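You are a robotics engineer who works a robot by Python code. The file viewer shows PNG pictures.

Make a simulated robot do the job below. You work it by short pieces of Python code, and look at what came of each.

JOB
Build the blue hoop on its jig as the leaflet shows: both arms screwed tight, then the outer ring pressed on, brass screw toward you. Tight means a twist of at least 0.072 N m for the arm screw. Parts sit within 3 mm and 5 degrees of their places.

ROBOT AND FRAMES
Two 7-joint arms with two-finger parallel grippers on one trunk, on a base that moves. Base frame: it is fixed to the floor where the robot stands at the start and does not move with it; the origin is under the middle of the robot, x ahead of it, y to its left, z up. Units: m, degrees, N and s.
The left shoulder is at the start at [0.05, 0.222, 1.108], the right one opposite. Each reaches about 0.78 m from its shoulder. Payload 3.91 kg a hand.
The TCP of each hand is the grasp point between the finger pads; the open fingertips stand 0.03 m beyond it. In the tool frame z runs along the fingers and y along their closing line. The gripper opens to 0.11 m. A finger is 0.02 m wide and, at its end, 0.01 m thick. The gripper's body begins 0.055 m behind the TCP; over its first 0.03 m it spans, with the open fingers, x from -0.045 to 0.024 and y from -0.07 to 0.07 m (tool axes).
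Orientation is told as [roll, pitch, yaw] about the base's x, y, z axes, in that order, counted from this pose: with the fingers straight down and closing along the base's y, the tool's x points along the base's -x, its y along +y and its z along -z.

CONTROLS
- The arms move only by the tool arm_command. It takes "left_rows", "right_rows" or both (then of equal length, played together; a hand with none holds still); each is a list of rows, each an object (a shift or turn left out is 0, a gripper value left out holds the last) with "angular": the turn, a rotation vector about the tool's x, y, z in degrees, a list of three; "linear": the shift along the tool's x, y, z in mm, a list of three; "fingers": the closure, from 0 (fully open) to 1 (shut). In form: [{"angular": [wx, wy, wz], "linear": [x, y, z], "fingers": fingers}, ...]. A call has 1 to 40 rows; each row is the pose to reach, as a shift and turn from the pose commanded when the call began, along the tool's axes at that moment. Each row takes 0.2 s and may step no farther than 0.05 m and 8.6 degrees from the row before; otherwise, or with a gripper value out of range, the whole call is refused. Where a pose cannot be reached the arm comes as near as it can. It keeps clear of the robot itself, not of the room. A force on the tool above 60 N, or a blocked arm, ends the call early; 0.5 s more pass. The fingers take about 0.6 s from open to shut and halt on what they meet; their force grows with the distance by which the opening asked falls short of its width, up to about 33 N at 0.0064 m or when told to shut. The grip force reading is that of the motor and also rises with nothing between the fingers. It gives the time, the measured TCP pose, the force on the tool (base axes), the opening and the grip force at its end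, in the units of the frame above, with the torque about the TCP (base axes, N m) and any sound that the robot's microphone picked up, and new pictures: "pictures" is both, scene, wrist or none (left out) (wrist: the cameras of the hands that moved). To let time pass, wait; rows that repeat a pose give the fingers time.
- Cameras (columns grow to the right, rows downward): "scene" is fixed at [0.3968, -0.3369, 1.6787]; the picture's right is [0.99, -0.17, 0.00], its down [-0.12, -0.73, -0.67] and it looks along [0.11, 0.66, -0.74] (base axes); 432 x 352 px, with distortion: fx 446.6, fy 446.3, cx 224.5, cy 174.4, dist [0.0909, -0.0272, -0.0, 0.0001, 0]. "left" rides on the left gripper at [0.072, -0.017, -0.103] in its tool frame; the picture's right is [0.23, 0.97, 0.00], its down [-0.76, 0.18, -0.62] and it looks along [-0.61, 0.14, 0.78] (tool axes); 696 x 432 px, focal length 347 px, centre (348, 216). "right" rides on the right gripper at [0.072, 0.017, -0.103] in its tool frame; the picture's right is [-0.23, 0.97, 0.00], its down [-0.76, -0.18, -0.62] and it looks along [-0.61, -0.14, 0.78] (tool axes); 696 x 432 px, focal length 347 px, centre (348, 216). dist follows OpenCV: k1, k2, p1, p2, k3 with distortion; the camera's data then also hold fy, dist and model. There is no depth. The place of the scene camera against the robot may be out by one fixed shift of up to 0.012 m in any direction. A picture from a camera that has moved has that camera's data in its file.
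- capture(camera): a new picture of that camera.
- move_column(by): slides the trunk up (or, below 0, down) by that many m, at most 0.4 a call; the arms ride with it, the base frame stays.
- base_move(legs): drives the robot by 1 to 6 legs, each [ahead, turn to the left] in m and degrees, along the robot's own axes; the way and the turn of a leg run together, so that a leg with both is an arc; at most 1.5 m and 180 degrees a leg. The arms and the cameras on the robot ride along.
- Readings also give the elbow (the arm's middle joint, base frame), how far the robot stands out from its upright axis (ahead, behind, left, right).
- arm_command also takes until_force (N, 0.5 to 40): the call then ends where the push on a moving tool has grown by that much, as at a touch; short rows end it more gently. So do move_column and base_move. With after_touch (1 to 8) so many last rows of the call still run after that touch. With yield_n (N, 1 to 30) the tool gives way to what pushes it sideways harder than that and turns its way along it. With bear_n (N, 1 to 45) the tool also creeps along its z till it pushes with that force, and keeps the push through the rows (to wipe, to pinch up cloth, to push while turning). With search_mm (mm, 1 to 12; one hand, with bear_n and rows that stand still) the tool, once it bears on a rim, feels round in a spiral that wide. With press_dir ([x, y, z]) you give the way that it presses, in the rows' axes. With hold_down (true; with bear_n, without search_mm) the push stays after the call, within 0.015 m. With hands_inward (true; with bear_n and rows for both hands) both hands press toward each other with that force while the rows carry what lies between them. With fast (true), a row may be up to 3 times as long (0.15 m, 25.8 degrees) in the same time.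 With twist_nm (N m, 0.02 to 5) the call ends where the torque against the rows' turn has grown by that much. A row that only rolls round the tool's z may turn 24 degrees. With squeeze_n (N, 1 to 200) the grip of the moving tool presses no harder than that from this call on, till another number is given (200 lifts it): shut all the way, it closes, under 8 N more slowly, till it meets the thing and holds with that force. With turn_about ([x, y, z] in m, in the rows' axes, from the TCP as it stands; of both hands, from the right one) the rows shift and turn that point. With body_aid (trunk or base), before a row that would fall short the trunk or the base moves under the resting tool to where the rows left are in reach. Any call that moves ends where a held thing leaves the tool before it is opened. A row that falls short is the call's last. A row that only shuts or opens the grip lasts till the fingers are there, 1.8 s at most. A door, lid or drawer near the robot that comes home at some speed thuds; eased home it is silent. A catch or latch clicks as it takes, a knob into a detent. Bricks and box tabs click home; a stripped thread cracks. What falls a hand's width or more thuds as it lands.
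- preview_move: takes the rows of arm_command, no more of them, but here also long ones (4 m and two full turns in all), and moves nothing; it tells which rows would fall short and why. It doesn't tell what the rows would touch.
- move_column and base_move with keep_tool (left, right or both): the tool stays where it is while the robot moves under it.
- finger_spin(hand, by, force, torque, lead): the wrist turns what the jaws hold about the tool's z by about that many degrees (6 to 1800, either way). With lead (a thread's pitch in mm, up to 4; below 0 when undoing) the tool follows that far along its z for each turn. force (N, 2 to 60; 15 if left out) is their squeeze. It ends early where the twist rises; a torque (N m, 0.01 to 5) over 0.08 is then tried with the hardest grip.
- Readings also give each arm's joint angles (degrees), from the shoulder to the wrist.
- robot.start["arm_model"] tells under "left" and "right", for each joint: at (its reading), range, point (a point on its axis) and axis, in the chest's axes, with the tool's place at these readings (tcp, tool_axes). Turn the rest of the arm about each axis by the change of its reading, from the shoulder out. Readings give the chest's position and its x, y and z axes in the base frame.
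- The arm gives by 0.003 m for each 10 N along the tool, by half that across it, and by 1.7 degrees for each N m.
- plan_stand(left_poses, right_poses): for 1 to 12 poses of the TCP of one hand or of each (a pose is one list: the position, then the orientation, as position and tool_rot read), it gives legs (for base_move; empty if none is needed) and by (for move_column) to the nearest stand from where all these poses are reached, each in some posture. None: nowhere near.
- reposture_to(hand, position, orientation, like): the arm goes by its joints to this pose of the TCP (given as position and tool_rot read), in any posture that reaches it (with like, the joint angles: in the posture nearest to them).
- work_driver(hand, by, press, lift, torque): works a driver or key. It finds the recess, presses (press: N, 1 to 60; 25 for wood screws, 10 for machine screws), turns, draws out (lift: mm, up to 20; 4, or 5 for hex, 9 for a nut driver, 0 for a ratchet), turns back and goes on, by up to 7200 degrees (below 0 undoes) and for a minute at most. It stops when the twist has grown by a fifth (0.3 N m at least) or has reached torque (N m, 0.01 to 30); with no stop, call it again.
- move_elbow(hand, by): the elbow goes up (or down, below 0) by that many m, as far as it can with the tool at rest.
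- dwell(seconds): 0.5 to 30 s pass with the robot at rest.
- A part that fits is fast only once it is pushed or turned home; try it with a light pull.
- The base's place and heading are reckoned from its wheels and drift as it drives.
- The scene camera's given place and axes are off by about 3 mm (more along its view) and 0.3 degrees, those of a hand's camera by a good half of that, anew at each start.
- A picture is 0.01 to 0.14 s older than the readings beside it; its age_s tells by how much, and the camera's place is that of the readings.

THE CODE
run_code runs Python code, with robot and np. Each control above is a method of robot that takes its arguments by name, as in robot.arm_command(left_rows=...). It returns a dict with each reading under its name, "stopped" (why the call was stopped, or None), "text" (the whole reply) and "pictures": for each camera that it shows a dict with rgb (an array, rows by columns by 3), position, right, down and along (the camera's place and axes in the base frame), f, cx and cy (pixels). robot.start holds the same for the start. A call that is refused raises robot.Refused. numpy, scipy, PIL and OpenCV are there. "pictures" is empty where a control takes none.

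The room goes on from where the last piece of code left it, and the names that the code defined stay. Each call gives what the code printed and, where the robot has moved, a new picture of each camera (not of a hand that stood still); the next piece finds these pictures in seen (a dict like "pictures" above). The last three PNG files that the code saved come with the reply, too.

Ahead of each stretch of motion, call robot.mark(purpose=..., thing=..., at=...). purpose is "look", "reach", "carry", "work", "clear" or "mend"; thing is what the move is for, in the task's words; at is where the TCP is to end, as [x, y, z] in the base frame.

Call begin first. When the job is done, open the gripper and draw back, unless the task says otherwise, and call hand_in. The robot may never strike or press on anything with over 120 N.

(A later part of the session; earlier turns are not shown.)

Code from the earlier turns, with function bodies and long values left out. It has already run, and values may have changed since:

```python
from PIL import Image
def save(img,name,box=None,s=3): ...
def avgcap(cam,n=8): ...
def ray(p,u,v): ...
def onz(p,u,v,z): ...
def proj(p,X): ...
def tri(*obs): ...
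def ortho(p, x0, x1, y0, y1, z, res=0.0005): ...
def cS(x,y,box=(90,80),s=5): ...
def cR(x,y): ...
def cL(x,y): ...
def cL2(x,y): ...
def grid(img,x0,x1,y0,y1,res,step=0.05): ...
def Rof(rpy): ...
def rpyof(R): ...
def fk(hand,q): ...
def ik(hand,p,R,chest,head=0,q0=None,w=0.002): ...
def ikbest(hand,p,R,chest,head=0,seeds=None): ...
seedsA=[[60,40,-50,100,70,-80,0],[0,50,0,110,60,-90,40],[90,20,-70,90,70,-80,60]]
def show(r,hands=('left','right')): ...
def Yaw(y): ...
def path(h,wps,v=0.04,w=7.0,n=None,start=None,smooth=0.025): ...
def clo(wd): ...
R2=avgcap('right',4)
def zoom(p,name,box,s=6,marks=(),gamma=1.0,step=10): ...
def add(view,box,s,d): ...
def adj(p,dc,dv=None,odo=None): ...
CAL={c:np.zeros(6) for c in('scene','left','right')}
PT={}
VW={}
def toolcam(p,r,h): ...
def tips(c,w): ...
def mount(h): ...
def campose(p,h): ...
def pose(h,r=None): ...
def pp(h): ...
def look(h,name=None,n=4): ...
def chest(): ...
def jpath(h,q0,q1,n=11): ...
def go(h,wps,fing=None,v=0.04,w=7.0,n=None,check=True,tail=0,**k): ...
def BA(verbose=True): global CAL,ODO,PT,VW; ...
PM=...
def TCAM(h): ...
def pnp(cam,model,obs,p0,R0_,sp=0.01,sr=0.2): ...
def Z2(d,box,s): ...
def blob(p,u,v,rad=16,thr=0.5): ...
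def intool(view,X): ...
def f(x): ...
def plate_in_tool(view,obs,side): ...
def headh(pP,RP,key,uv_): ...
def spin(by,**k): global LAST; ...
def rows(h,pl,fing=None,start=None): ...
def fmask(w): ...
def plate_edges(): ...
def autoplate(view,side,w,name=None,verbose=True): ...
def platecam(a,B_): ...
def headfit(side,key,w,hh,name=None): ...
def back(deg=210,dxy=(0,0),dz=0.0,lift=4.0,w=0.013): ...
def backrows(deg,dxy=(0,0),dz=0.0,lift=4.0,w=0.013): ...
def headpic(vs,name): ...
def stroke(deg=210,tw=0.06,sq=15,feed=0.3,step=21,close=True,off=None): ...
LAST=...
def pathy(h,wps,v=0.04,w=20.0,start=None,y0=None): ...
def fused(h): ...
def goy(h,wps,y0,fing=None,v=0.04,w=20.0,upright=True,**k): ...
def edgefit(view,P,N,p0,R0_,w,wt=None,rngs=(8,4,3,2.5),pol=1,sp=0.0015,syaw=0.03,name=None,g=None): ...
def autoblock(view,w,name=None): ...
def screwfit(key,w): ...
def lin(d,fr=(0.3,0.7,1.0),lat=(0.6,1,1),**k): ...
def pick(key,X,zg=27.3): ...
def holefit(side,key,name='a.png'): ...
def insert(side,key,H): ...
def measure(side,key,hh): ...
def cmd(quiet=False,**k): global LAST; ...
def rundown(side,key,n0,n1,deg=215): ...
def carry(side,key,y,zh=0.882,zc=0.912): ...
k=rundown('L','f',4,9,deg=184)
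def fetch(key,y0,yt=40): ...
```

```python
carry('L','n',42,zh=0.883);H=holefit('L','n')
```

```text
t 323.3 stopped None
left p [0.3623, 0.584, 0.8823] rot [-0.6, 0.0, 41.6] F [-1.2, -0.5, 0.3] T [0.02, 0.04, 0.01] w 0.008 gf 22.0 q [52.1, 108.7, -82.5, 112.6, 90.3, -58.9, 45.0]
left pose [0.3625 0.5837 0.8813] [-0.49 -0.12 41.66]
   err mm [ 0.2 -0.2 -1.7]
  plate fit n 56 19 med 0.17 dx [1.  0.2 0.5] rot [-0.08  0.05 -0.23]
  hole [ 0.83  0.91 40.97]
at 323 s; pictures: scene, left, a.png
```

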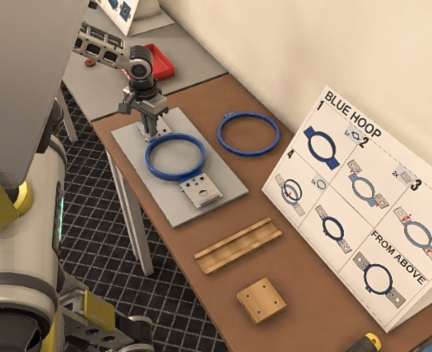

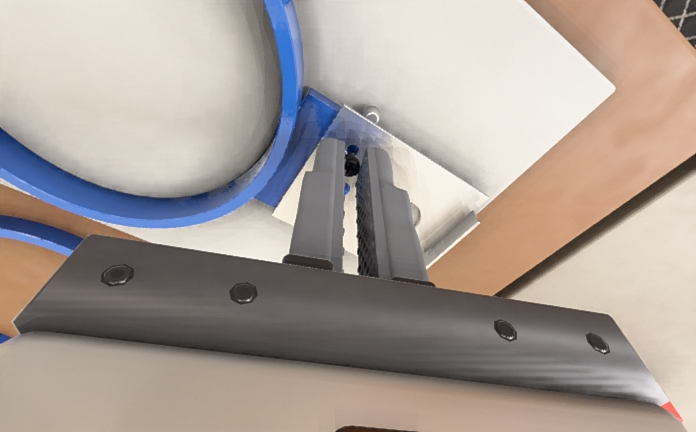

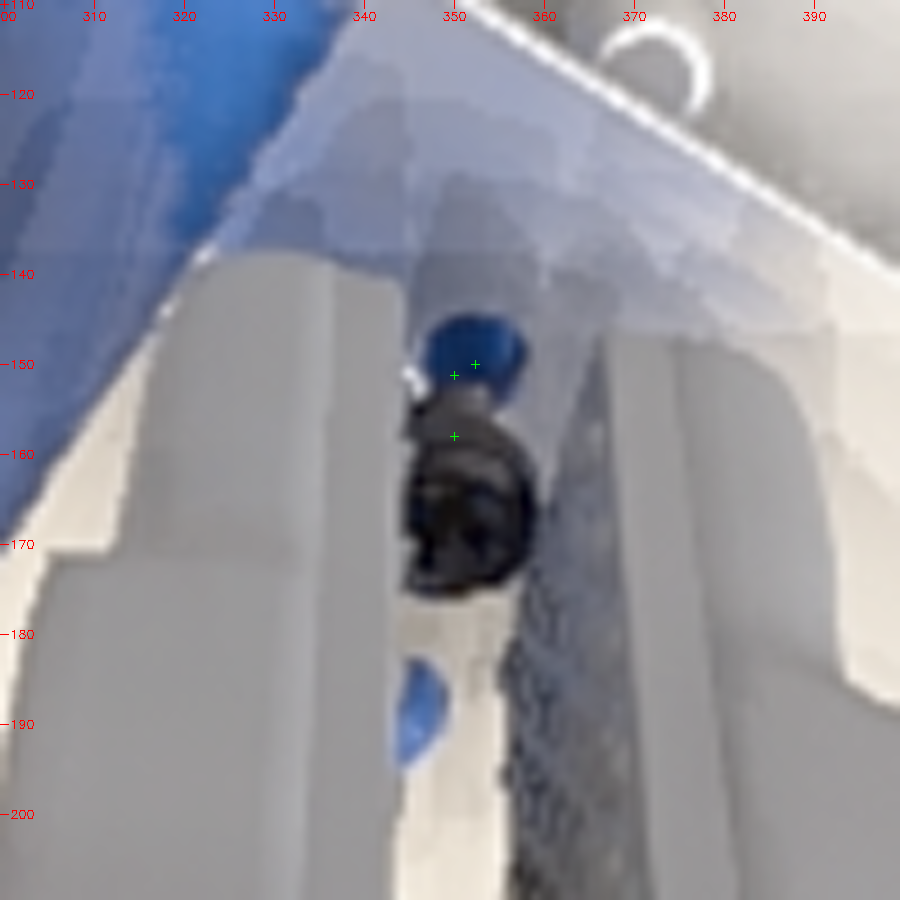

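```python
lin([H[0]+0.2,H[1],H[2]-38.0],fr=(0.5,1),lat=(0.8,1))
H=holefit('L','n','b.png')
d=(H[:2]+[0.3,0.1])*0.6
if np.hypot(*d)<1.2:
    r=cmd(left_rows=[{'linear':[float(d[0]),float(d[1]),float(z)]} for z in np.arange(0.8,H[2]-29.3,0.8)],until_force=2.5)
    H=holefit('L','n')
```

```text
plate fit n 55 17 med 0.17 dx [1.4 1.5 0.2] rot [-0.03  0.04 -0.28]
  hole [ 0.3   0.73 38.1 ]
t 326.5 stopped stopped in row 9 (left hand): the force on the tool changed by as much as was asked; the commanded pose now lies on the row's line, as far along as the tool got
left p [0.3619, 0.5838, 0.8715] rot [-0.5, 0.0, 41.7] F [0.2, 0.2, 0.0] T [-0.02, 0.02, 0.0] w 0.008 gf 21.4 q [51.5, 107.8, -83.4, 112.1, 89.6, -57.4, 45.4]
  plate fit n 49 15 med 0.2 dx [0.8 1.  0.7] rot [-0.12  0.06 -0.48]
  hole [-0.13  0.39 32.35]
at 326 s; pictures: scene, left, b.png, a.png
```

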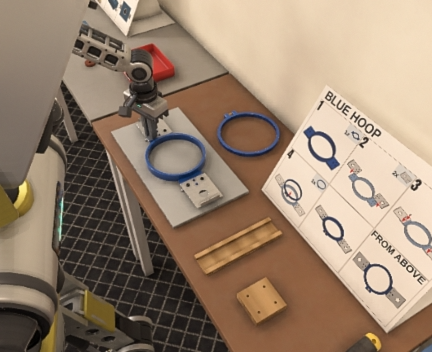

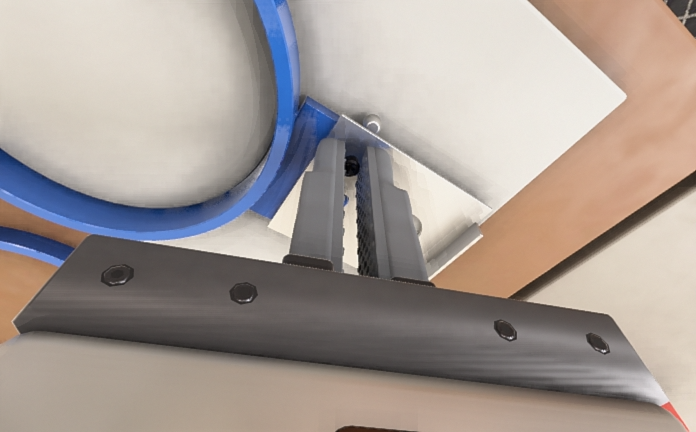

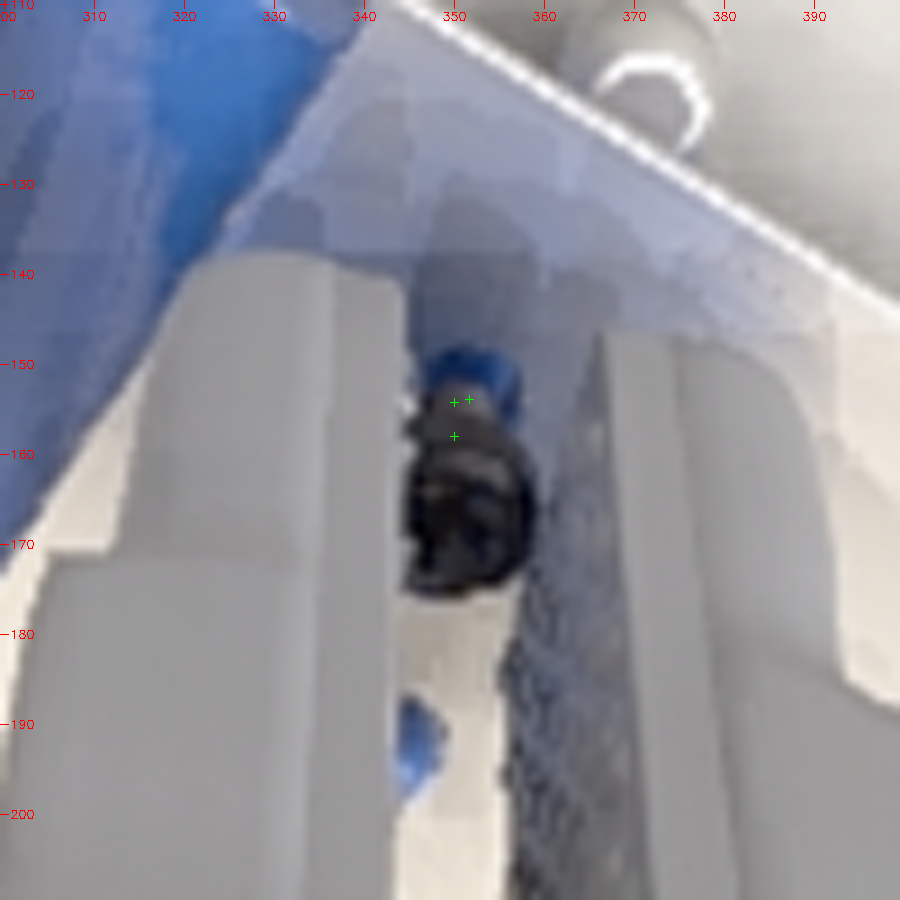

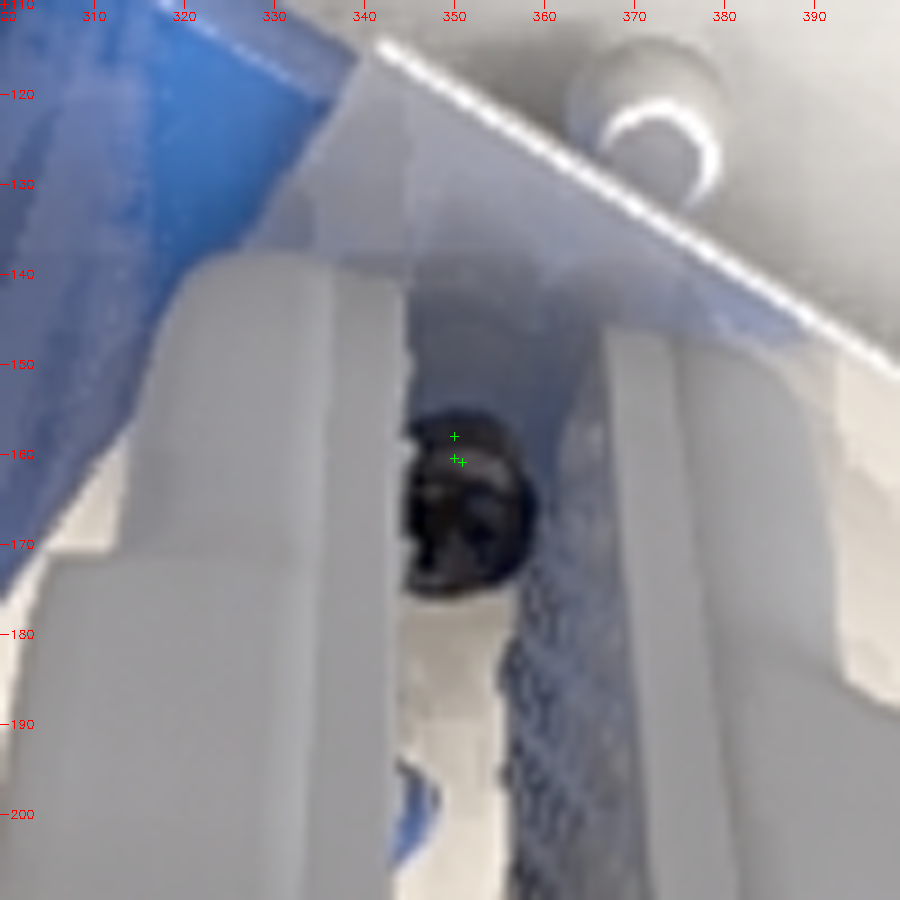

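```python
robot.mark(purpose='work',thing='fourth screw',at=[0.362,0.584,0.871])
r=stroke(deg=184,tw=0.06,sq=20,feed=0.3,step=22,close=False)
if not r['stopped']: k=rundown('L','n',1,4,deg=184)
```

```text
t 328.6 stopped None
left p [0.3632, 0.584, 0.8735] rot [0.3, -0.1, -142.4] F [2.1, -0.9, 2.2] T [0.0, -0.02, 0.06] w 0.008 gf 21.8 q [49.1, 108.0, -81.2, 112.1, 90.2, -57.2, -138.5]
left pose [0.3631 0.5841 0.8733] [   0.27   -0.04 -142.27]
  hole [ 1.5 -1.2 31.9] head [ 1.1 -1.7 28.6] h 3.8
t 334.4 stopped None
left p [0.3606, 0.5832, 0.872] rot [0.3, 0.0, -142.2] F [0.6, 0.0, 0.7] T [0.0, -0.02, -0.02] w 0.0076 gf 33.4 q [48.6, 107.6, -81.4, 112.1, 89.9, -56.5, -138.1]
left pose [0.3627 0.5833 0.8727] [   0.28   -0.13 -142.27]
  hole [ 0.5 -0.8 31.3] head [ 0.1 -1.2 28.3] h 3.5
t 340.6 stopped None
left p [0.3622, 0.5826, 0.8702] rot [0.0, 0.0, -142.4] F [0.1, 0.4, 0.0] T [-0.01, -0.02, -0.01] w 0.0078 gf 33.1 q [48.9, 107.4, -82.0, 112.2, 89.1, -56.3, -137.6]
left pose [0.3621 0.5817 0.8727] [   0.11    0.07 -142.35]
  hole [ 0.1 -0.3 31.9] head [-0.3 -0.7 29.2] h 3.2
t 346.1 stopped None
left p [0.3622, 0.5832, 0.8708] rot [0.1, 0.1, -142.1] F [1.3, -0.6, -0.3] T [0.04, 0.02, -0.01] w 0.0077 gf 33.4 q [49.5, 107.4, -82.2, 112.0, 89.2, -56.8, -137.6]
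left pose [0.3633 0.5837 0.8725] [   0.15    0.03 -142.12]
at 346 s; pictures: scene, left, b.png
```

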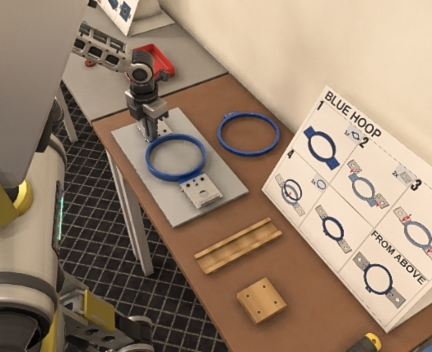

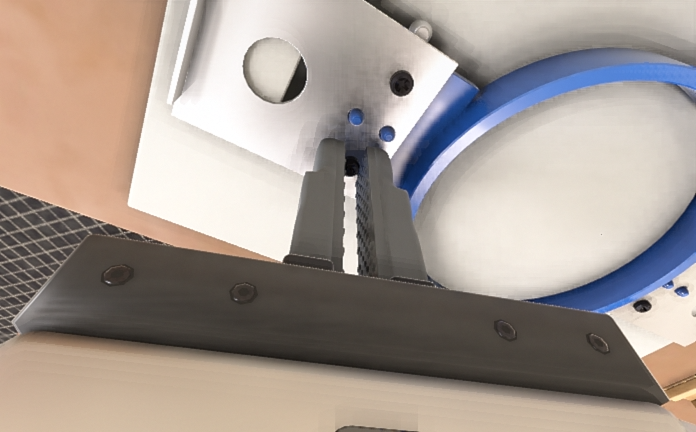

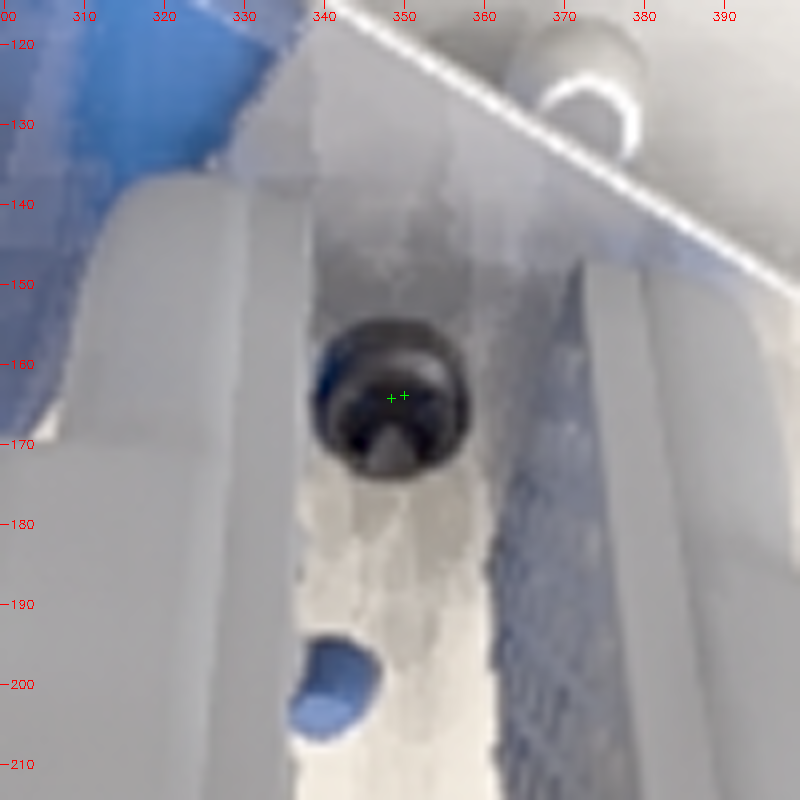

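```python
k=rundown('L','n',4,9,deg=184)
```

```text
hole [ 0.2 -0.1 31.9] head [-0.3 -0.6 29.7] h 3.1
t 350.6 stopped stopped in row 6 (left hand): the torque grew by the amount asked; the commanded pose is now the measured one
left p [0.3618, 0.5826, 0.8709] rot [-0.1, -0.2, 3.8] F [1.2, 0.4, 0.3] T [0.0, 0.07, 0.0] w 0.0079 gf 33.2 q [48.1, 107.7, -81.1, 112.3, 89.6, -56.3, 8.3]
left pose [0.3625 0.5829 0.8714] [-0.02 -0.18  3.87]
STOP in stroke 4
at 351 s; pictures: scene, left, b.png
```

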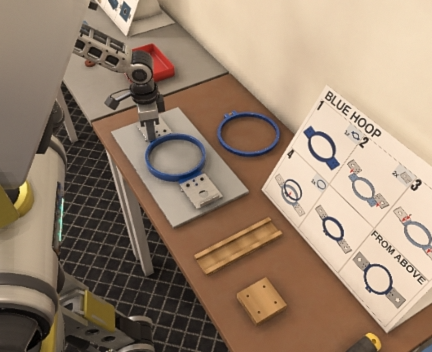

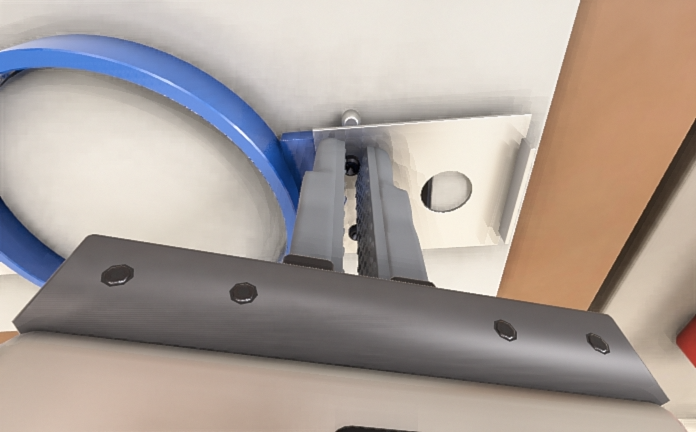

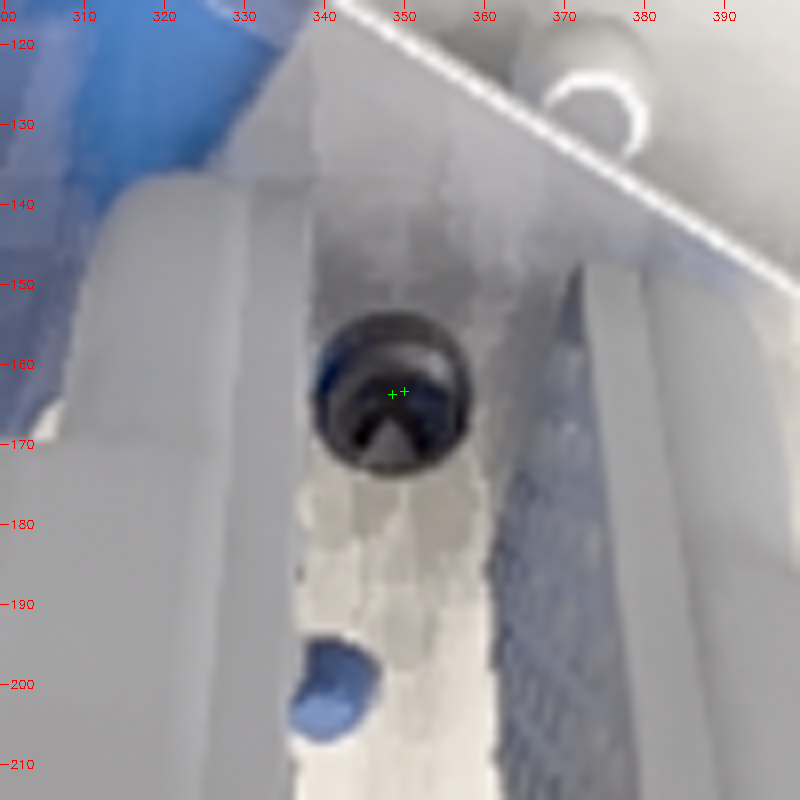

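```python
vw=look('left');a,B_=autoplate(vw,'L',0.0082);print((a+B_@PM['f'])*1000)
r=stroke(deg=146,tw=0.06,sq=200,feed=0.1,step=21,close=False)
vw=look('left');a,B_=autoplate(vw,'L',0.0082);print((a+B_@PM['f'])*1000)
```

```text
plate fit n 98 1 med 0.84 dx [ 0.8 -1.5 -0.2] rot [ 0.02  0.09 -0.69]
[ 0.9261 -0.0898 30.339 ]
t 351.6 stopped stopped in row 3 (left hand): the torque grew by the amount asked; the commanded pose is now the measured one
left p [0.3618, 0.5826, 0.8709] rot [0.1, -0.2, -22.1] F [-0.2, -0.2, 0.8] T [0.02, 0.0, 0.04] w 0.0079 gf 33.0 q [49.5, 107.5, -82.2, 112.1, 89.3, -56.7, -17.6]
left pose [0.3621 0.583  0.8705] [ -0.01  -0.19 -22.08]
  plate fit n 108 1 med 0.41 dx [ 1.4 -1.5 -0.5] rot [ 0.05 -0.33 -0.61]
[ 1.6583 -0.1353 29.0411]
at 352 s; pictures: scene, left
```

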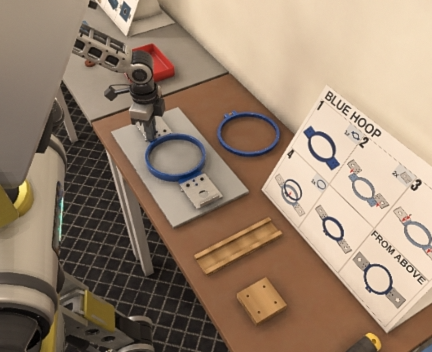

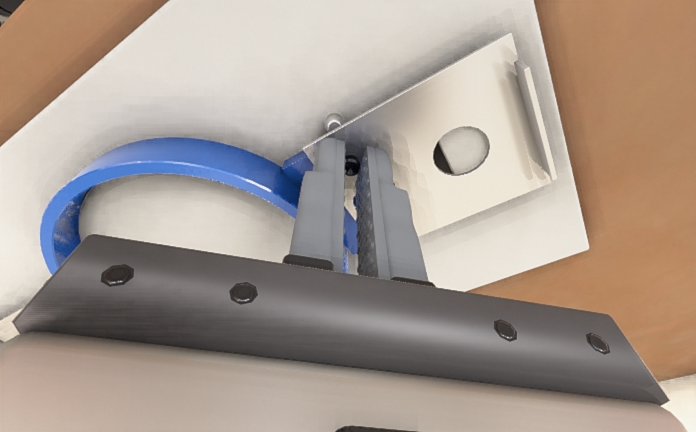

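```python
vA=vw;aA,BA_=a,B_
r=cmd(left_rows=backrows(44,dz=-1.5,w=0.0115),quiet=False);pp('left')
vw=look('left',n=8);a,B_=autoplate(vw,'L',0.0115,'a.png');print((a+B_@PM['f'])*1000)
zoom(vw,'b.png',(300,100,420,220),8,gamma=0.7)
zoom(vA,'c.png',(300,100,420,220),8,gamma=0.7)
```

```text
t 353.0 stopped None
left p [0.3602, 0.583, 0.8716] rot [0.1, 0.0, 21.9] F [0.6, -0.2, 0.1] T [0.0, -0.01, 0.01] w 0.0118 gf 0.1 q [48.0, 108.0, -81.0, 112.4, 89.7, -56.4, 26.2]
left pose [0.3608 0.5832 0.8718] [-0.05 -0.15 21.94]
  plate fit n 65 2 med 0.36 dx [ 2.2 -0.4  0.3] rot [-0.13 -0.28 -0.44]
[ 0.3957 -0.0986 31.1342]
at 353 s; pictures: scene, left, a.png, b.png, c.png
```

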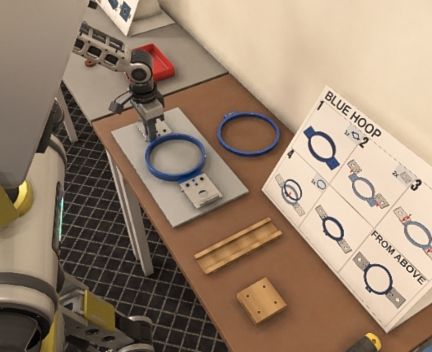

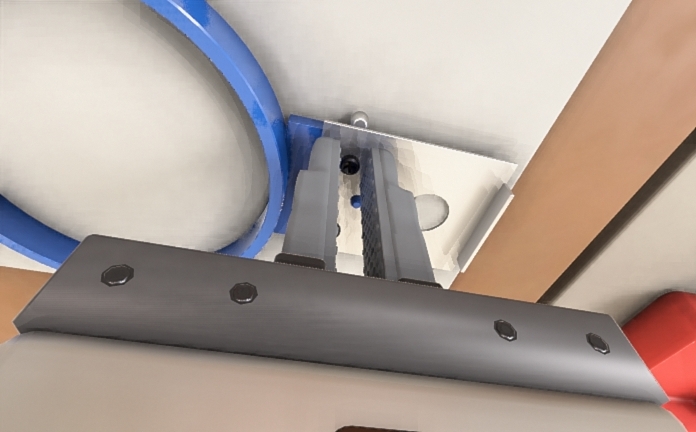

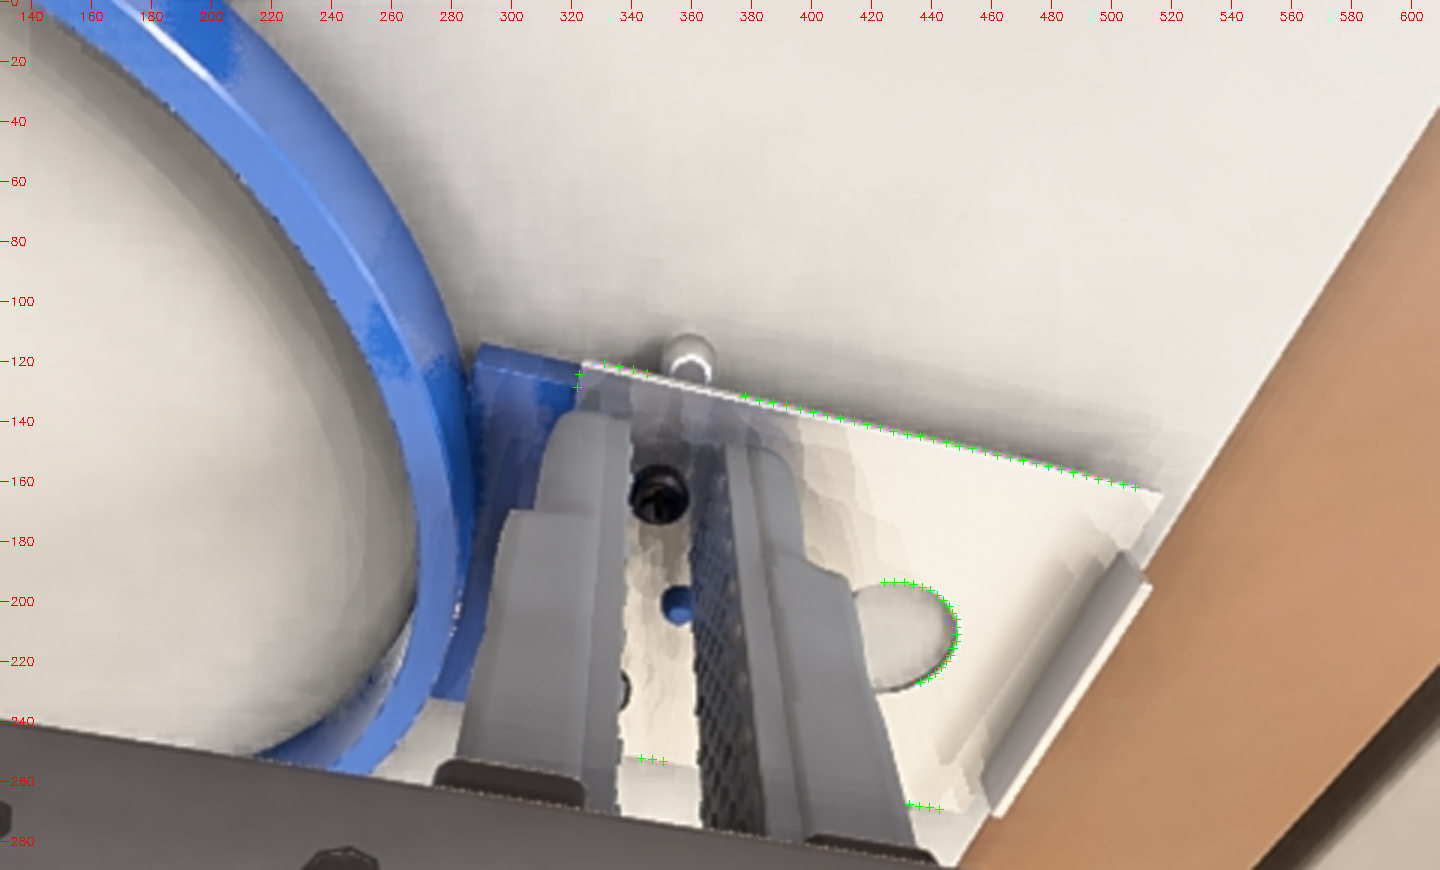

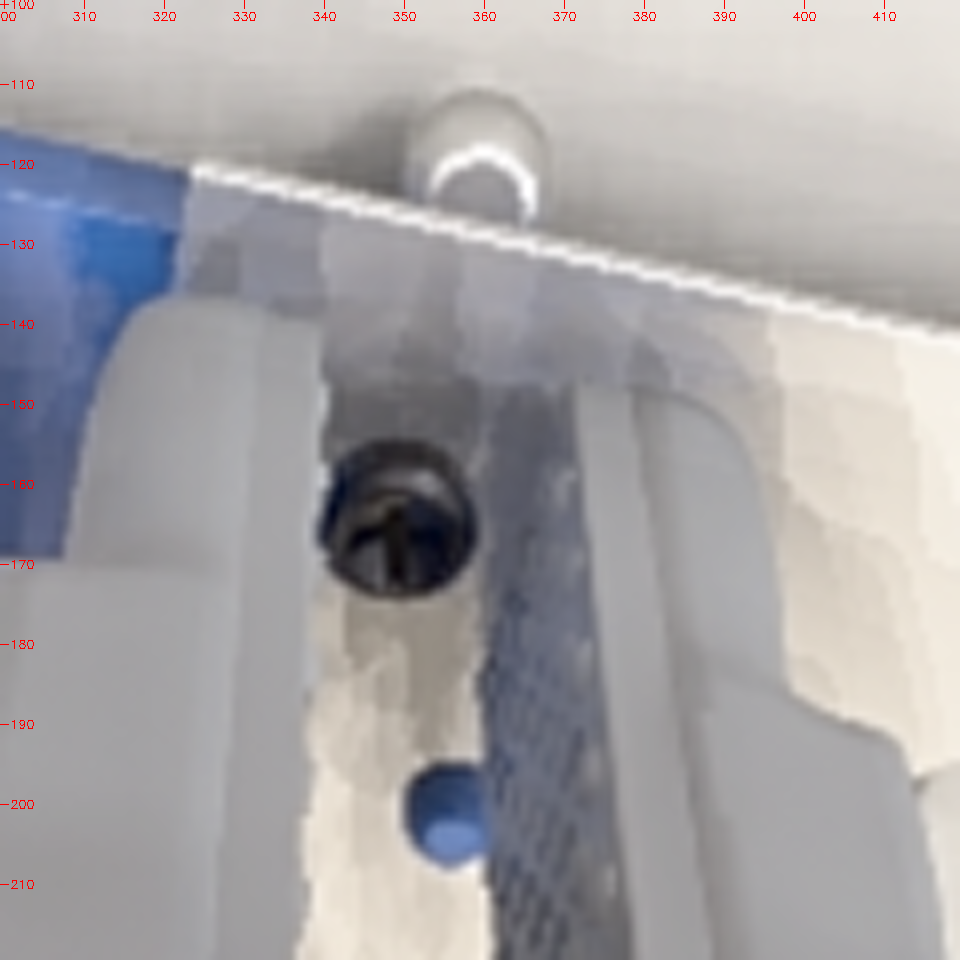

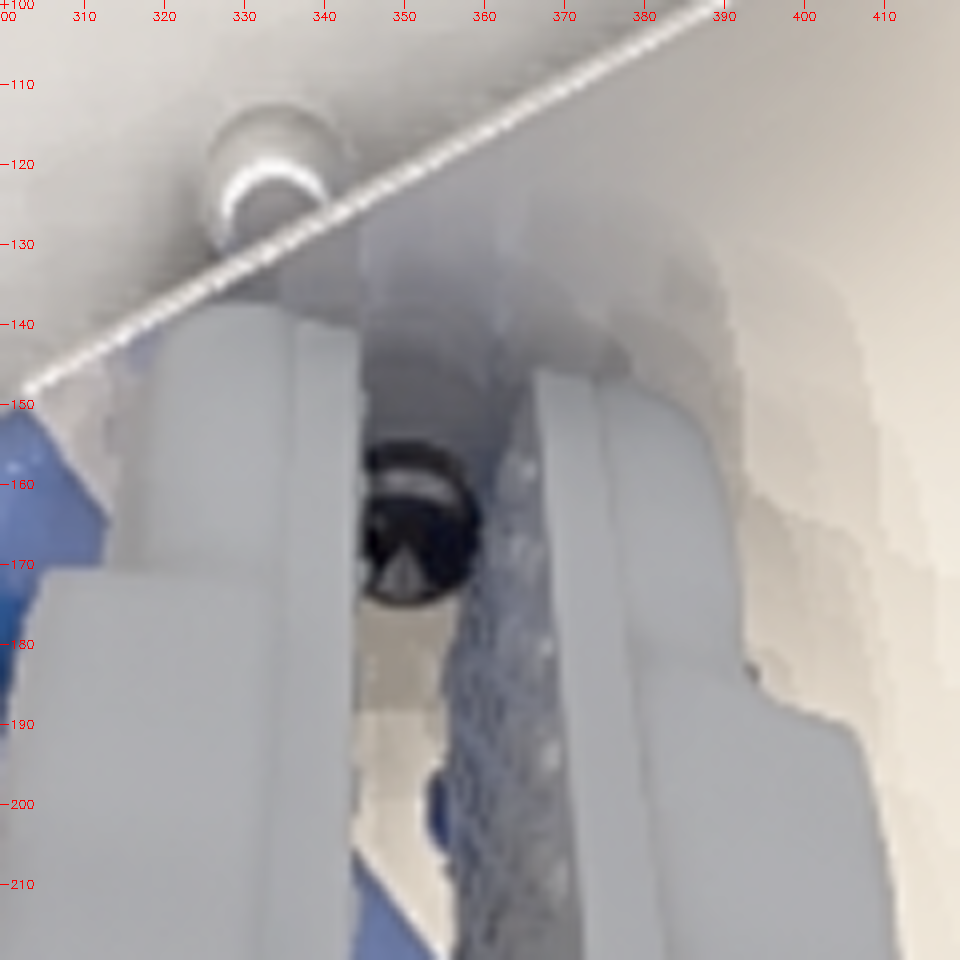

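```python
r=stroke(deg=164,tw=0.06,sq=200,feed=0.0,step=21)
vw=look('left');a,B_=autoplate(vw,'L',0.0082);print((a+B_@PM['f'])*1000)
for i in range(4):
    if r['stopped']: break
    zp=(a+B_@PM['f'])[2]*1000
    cmd(left_rows=backrows(180,dz=float(np.clip((zp-31.1)*0.6,-0.6,0.5))),quiet=True)
    X,z2=measure('L','n',1.8)
    off=np.array([X[0]-0.2,X[1],0]);off[np.abs(off)<0.8]=0;off*=0.5
    r=stroke(deg=180,tw=0.06,sq=200,feed=0.0,step=22.5,off=off if off.any() else None)
    vw=look('left');a,B_=autoplate(vw,'L',0.0082);print((a+B_@PM['f'])*1000)
```

```text
t 355.6 stopped None
left p [0.3631, 0.5834, 0.8719] rot [0.3, 0.0, -142.3] F [1.7, 1.4, -0.1] T [0.03, -0.02, -0.02] w 0.0075 gf 33.0 q [43.8, 108.4, -77.1, 112.4, 91.3, -55.7, -138.3]
left pose [0.3633 0.5833 0.8726] [   0.25   -0.1  -142.23]
  plate fit n 106 20 med 0.37 dx [-0.3  0.3 -0.7] rot [-0.09  0.1  -0.29]
[-0.2811 -0.9635 31.052 ]
  hole [ 0.6 -1.4 31. ] head [ 0.1 -1.7 29.2] h 2.4
t 360.9 stopped None
left p [0.3624, 0.5836, 0.8693] rot [0.1, 0.0, -142.2] F [-0.1, 0.8, 0.5] T [-0.02, -0.05, 0.05] w 0.0078 gf 33.0 q [44.5, 107.9, -78.1, 112.2, 90.7, -55.5, -138.0]
left pose [0.3629 0.583  0.8715] [   0.28   -0.01 -142.23]
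  plate fit n 105 19 med 0.45 dx [-0.4  0.4 -0.9] rot [-0.1   0.11 -0.49]
[-0.0277 -0.975  29.6962]
  hole [ 0.6  0.  31.1] head [ 0.4 -0.3 29.3] h 2.0
t 366.2 stopped None
left p [0.3623, 0.5833, 0.8708] rot [0.1, 0.0, -142.2] F [-1.5, 0.1, 0.0] T [-0.02, 0.0, 0.0] w 0.0072 gf 33.4 q [46.7, 107.7, -79.8, 112.3, 89.9, -56.2, -137.7]
left pose [0.3627 0.5828 0.8717] [  -0.04   -0.15 -142.2 ]
  plate fit n 105 20 med 0.41 dx [-0.1  0.3 -0.6] rot [-0.11  0.06 -0.33]
[ 0.6877 -0.9452 30.201 ]
  hole [-0.4  1.1 31.5] head [-0.4  0.9 29.7] h 1.7
t 371.6 stopped stopped in row 10 (left hand): the torque grew by the amount asked; the commanded pose is now the measured one
left p [0.3617, 0.5835, 0.8728] rot [0.1, 0.0, -107.9] F [0.0, -0.1, -0.8] T [-0.03, 0.01, -0.03] w 0.0073 gf 32.7 q [46.4, 108.0, -79.4, 112.5, 90.1, -56.2, -103.4]
left pose [0.3617 0.5831 0.8738] [   0.16   -0.01 -107.98]
  plate fit n 111 17 med 0.38 dx [-0.1 -1.1 -2.1] rot [ 0.01  0.12 -0.17]
[ 1.0913 -0.7578 30.8089]
at 372 s; pictures: scene, left, b.png
```

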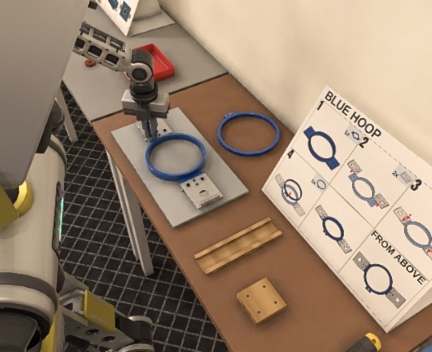

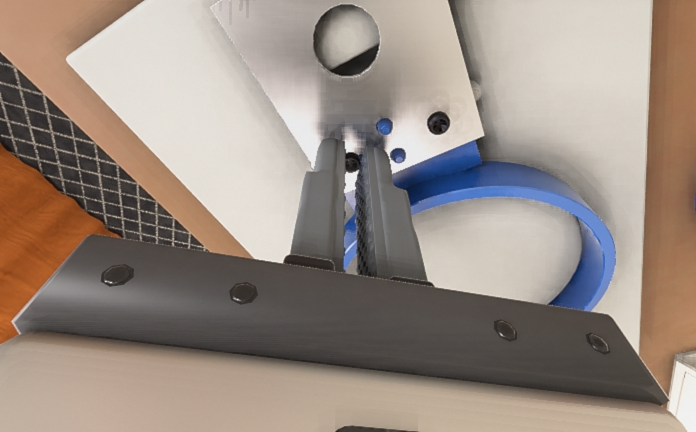

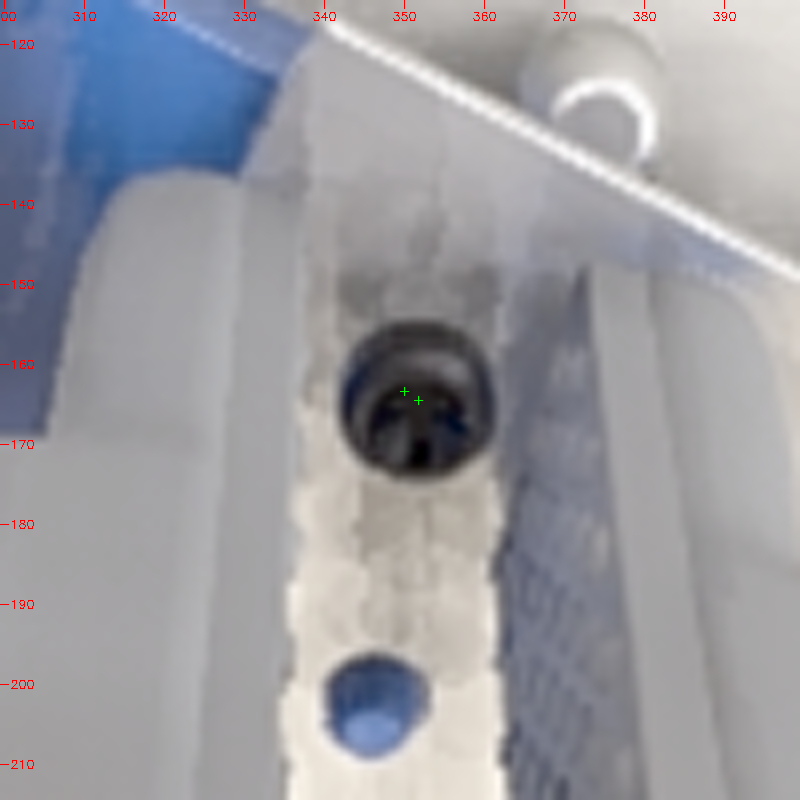

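```python
R1a,R2a,R0a=VW['R1'],adj(R2,CAL['right']),VW['R0']
print(PT['tip'])
for z in (0.835,):
    print('collar front',onz(R1a,*cS(335,1155,(210,0),6),z-0.002),'butt',onz(R1a,*cS(548,1400,(210,0),6),z))
B=(0.52,0.80,-0.18,0.0)
for nm,p in (('a',R1a),('b',R2a),('c',VW['S0'])):
    Image.fromarray(grid(ortho(p,*B,0.834,0.0003),*B,0.0003,0.02)).save(nm+'.png')
```

```text
[ 0.5594 -0.1265  0.826 ]
collar front [ 0.6498 -0.0827  0.833 ] butt [ 0.7536 -0.0487  0.835 ]
at 372 s; pictures: a.png, b.png, c.png
```

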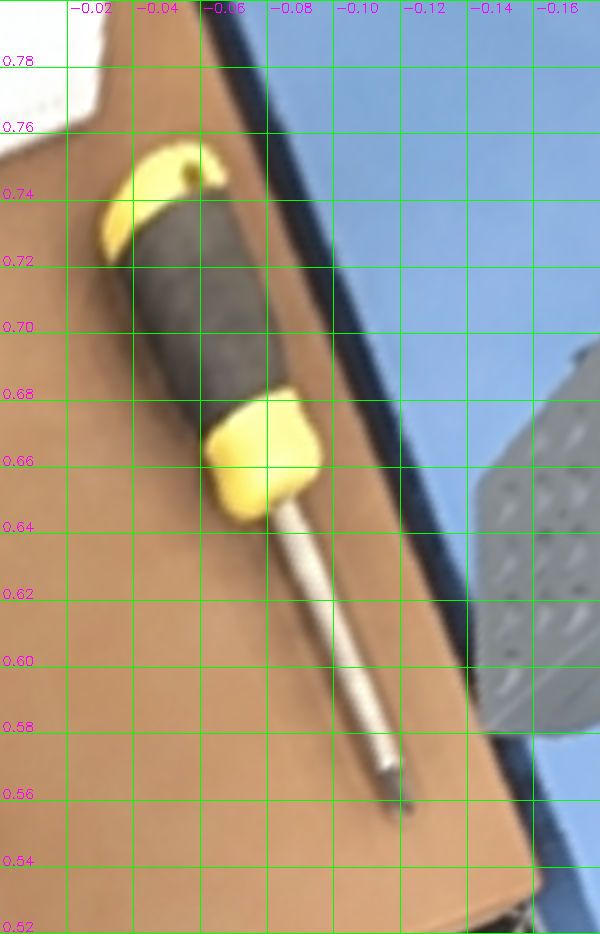

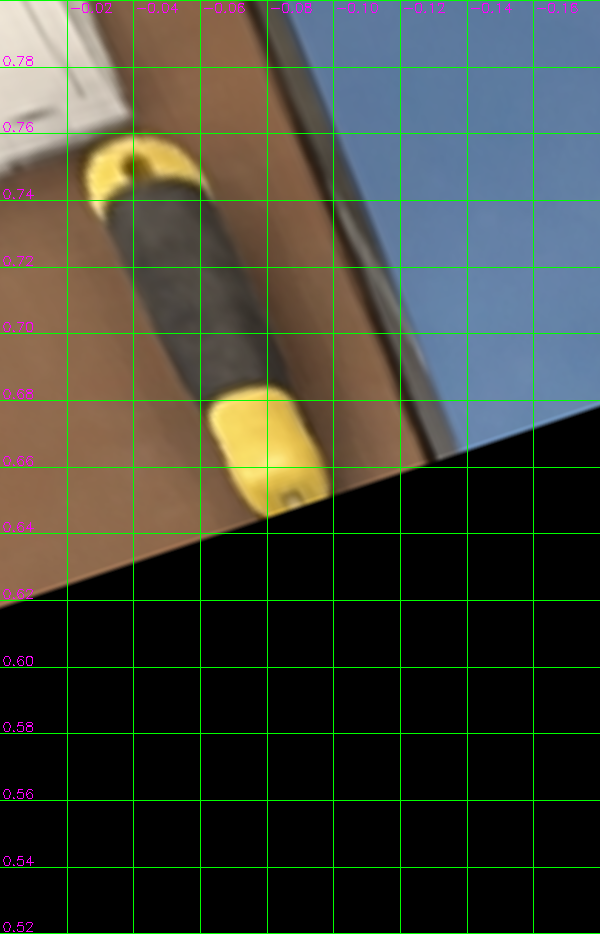

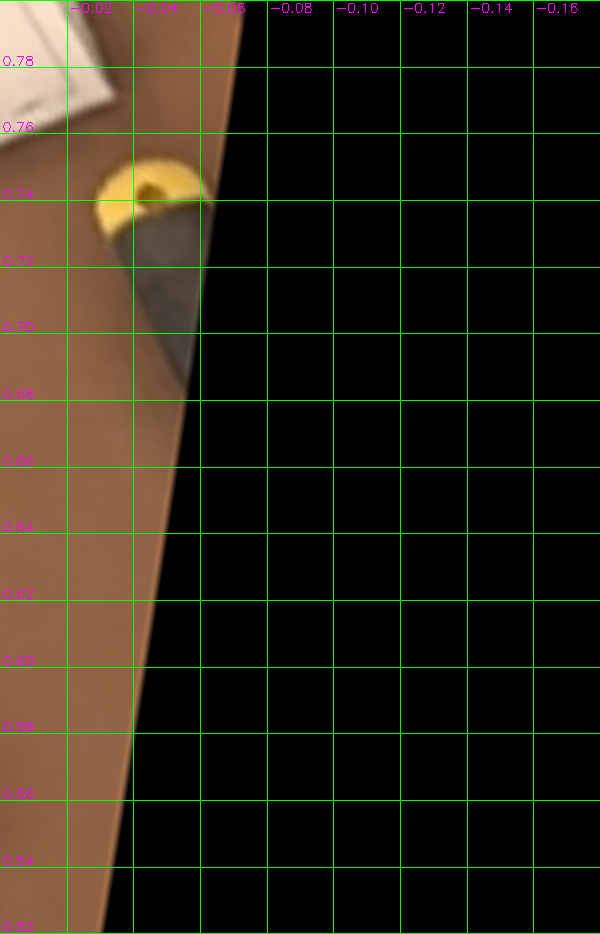

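```python
G=np.array([0.669,-0.077,0.855])
def Rho(al): 
    z=np.array([np.cos(np.radians(al)),np.sin(np.radians(al)),0]);x=np.array([0,0,-1.]);return np.array([x,np.cross(z,x),z]).T
st=pose('right');print(st[0],rpyof(st[1]),LAST['right_joint angles'])
for al,HO in ((70,[0.52,0.04,1.0]),(45,[0.56,0.03,1.0]),(90,[0.50,0.06,1.0])):
    pl=[(G+[0,0,0.06],Yaw(23)),(G,Yaw(23)),(G+[0,0,0.06],Yaw(23)),(np.array(HO),Rho(al))]
    print(al,robot.preview_move(right_rows=rows('right',pl,start=st))['text'])
    q=LAST['right_joint angles'];c,C=chest()
    pp_=path('right',pl,start=st)
    for i,(p_,R_) in enumerate(pp_):
        q,e,an,el=ik('right',p_,R_,c,1.2,q,w=0.004)
        if i%4==0 or i==len(pp_)-1: print('   ',np.round(p_,2),np.round(q),round(e,4),round(an,1),np.round(el,2))
    q,e,an,el,mg=ikbest('left',np.array(HO)+Rho(al)[:,2]*0.021+[0,0,0.07],Yaw(al-90),c,1.2,seedsA);print('  left',np.round(q),e,np.round(el,2),mg)
```

```text
[ 0.4982 -0.2398  1.1688] [ -0.0392 -32.9113  35.4072] [43.0, 78.2, -1.0, 122.9, -77.5, 97.7, -172.2]
70 every row is in reach
    [ 0.52 -0.22  1.16] [  91.   84.  -58.  122.  -75.   87. -171.] 0.0 0.0 [ 0.24 -0.44  1.18]
    [ 0.62 -0.12  1.06] [ 102.   52.  -91.  103.  -87.   80. -156.] 0.0 0.0 [ 0.39 -0.37  1.21]
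    [ 0.67 -0.08  0.93] [  90.   31.  -98.   77.  -89.   80. -156.] 0.0 0.0 [ 0.46 -0.28  1.16]
    [ 0.67 -0.08  0.92] [  88.   30.  -98.   76.  -90.   79. -157.] 0.0 0.0 [ 0.46 -0.28  1.16]
    [ 0.66 -0.07  0.96] [  84.   46.  -89.   97.  -95.   60. -162.] 0.0 0.0 [ 0.41 -0.35  1.14]
    [ 0.62 -0.04  0.99] [  79.   58.  -89.  112.  -96.   33. -171.] 0.0 0.0 [ 0.36 -0.39  1.14]
    [0.56 0.01 1.  ] [  78.   62. -102.  121. -137.   -2. -145.] 0.0 0.0 [ 0.35 -0.4   1.13]
    [0.52 0.04 1.  ] [  48.   58.  -79.  122. -146.  -10. -156.] 0.0 0.0 [ 0.32 -0.39  1.06]
  left [110.  11. -96.  93. 110. -87.  59.] 9.558244021425574e-07 [0.45 0.34 1.27] 28.07843485356507
45 every row is in reach
    [ 0.52 -0.22  1.16] [  91.   84.  -57.  122.  -75.   87. -171.] 0.0 0.0 [ 0.24 -0.44  1.18]
    [ 0.62 -0.12  1.06] [ 102.   52.  -91.  103.  -87.   80. -156.] 0.0 0.0 [ 0.39 -0.37  1.21]
    [ 0.67 -0.08  0.93] [  90.   31.  -98.   77.  -89.   80. -156.] 0.0 0.0 [ 0.46 -0.28  1.16]
    [ 0.67 -0.08  0.92] [  88.   30.  -98.   76.  -90.   79. -156.] 0.0 0.0 [ 0.46 -0.28  1.16]
    [ 0.66 -0.07  0.96] [  88.   46.  -95.  101. -103.   58. -149.] 0.0 0.0 [ 0.41 -0.35  1.16]
    [ 0.63 -0.04  0.99] [  76.   57.  -88.  119. -134.   38. -133.] 0.0 0.0 [ 0.37 -0.38  1.13]
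    [0.58 0.01 1.  ] [  18.   43.  -39.  128. -159.   30. -153.] 0.0 0.0 [ 0.28 -0.34  0.96]
    [0.56 0.03 1.  ] [   8.   36.  -35.  127. -162.   19. -163.] 0.0 0.0 [ 0.24 -0.31  0.92]
  left [108.   6. -96.  79. 108. -89.  26.] 1.3773979781838284e-06 [0.46 0.31 1.26] 25.702777082965085
90 right hand would fall short: row 4 (row 4: joint 7 at its end (1 is at the shoulder); short by 0.123 m and 57.0 degrees; another posture of the arm reaches the last pose; with body_aid the robot looks for a place from which the rows are in reach)
    [ 0.52 -0.22  1.16] [  91.   84.  -58.  122.  -75.   87. -171.] 0.0 0.0 [ 0.24 -0.44  1.18]
    [ 0.62 -0.12  1.06] [ 102.   51.  -92.  102.  -87.   80. -156.] 0.0 0.0 [ 0.39 -0.36  1.21]
    [ 0.67 -0.08  0.93] [  89.   30.  -98.   77.  -89.   80. -156.] 0.0 0.0 [ 0.46 -0.28  1.16]
    [ 0.67 -0.08  0.92] [  88.   31.  -97.   76.  -90.   79. -158.] 0.0 0.0 [ 0.46 -0.28  1.15]
    [ 0.66 -0.07  0.96] [  80.   45.  -83.   93.  -90.   65. -171.] 0.0 0.0 [ 0.41 -0.34  1.13]
    [ 0.62 -0.04  0.98] [  86.   56.  -97.  111.  -90.   34. -172.] 0.0125 7.9 [ 0.37 -0.38  1.15]
    [0.56 0.01 1.  ] [ 107.   50. -135.  111. -148.  -25. -122.] 0.0 0.0 [ 0.39 -0.36  1.22]
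    [0.5  0.06 1.  ] [  82.   50. -115.  113. -149.  -33. -144.] 0.0 0.0 [ 0.39 -0.36  1.13]
  left [112.  16. -96. 102. 111. -86.  83.] 7.448473389003499e-07 [0.45 0.36 1.27] 29.385916155420844
at 372 s; pictures: scene
```

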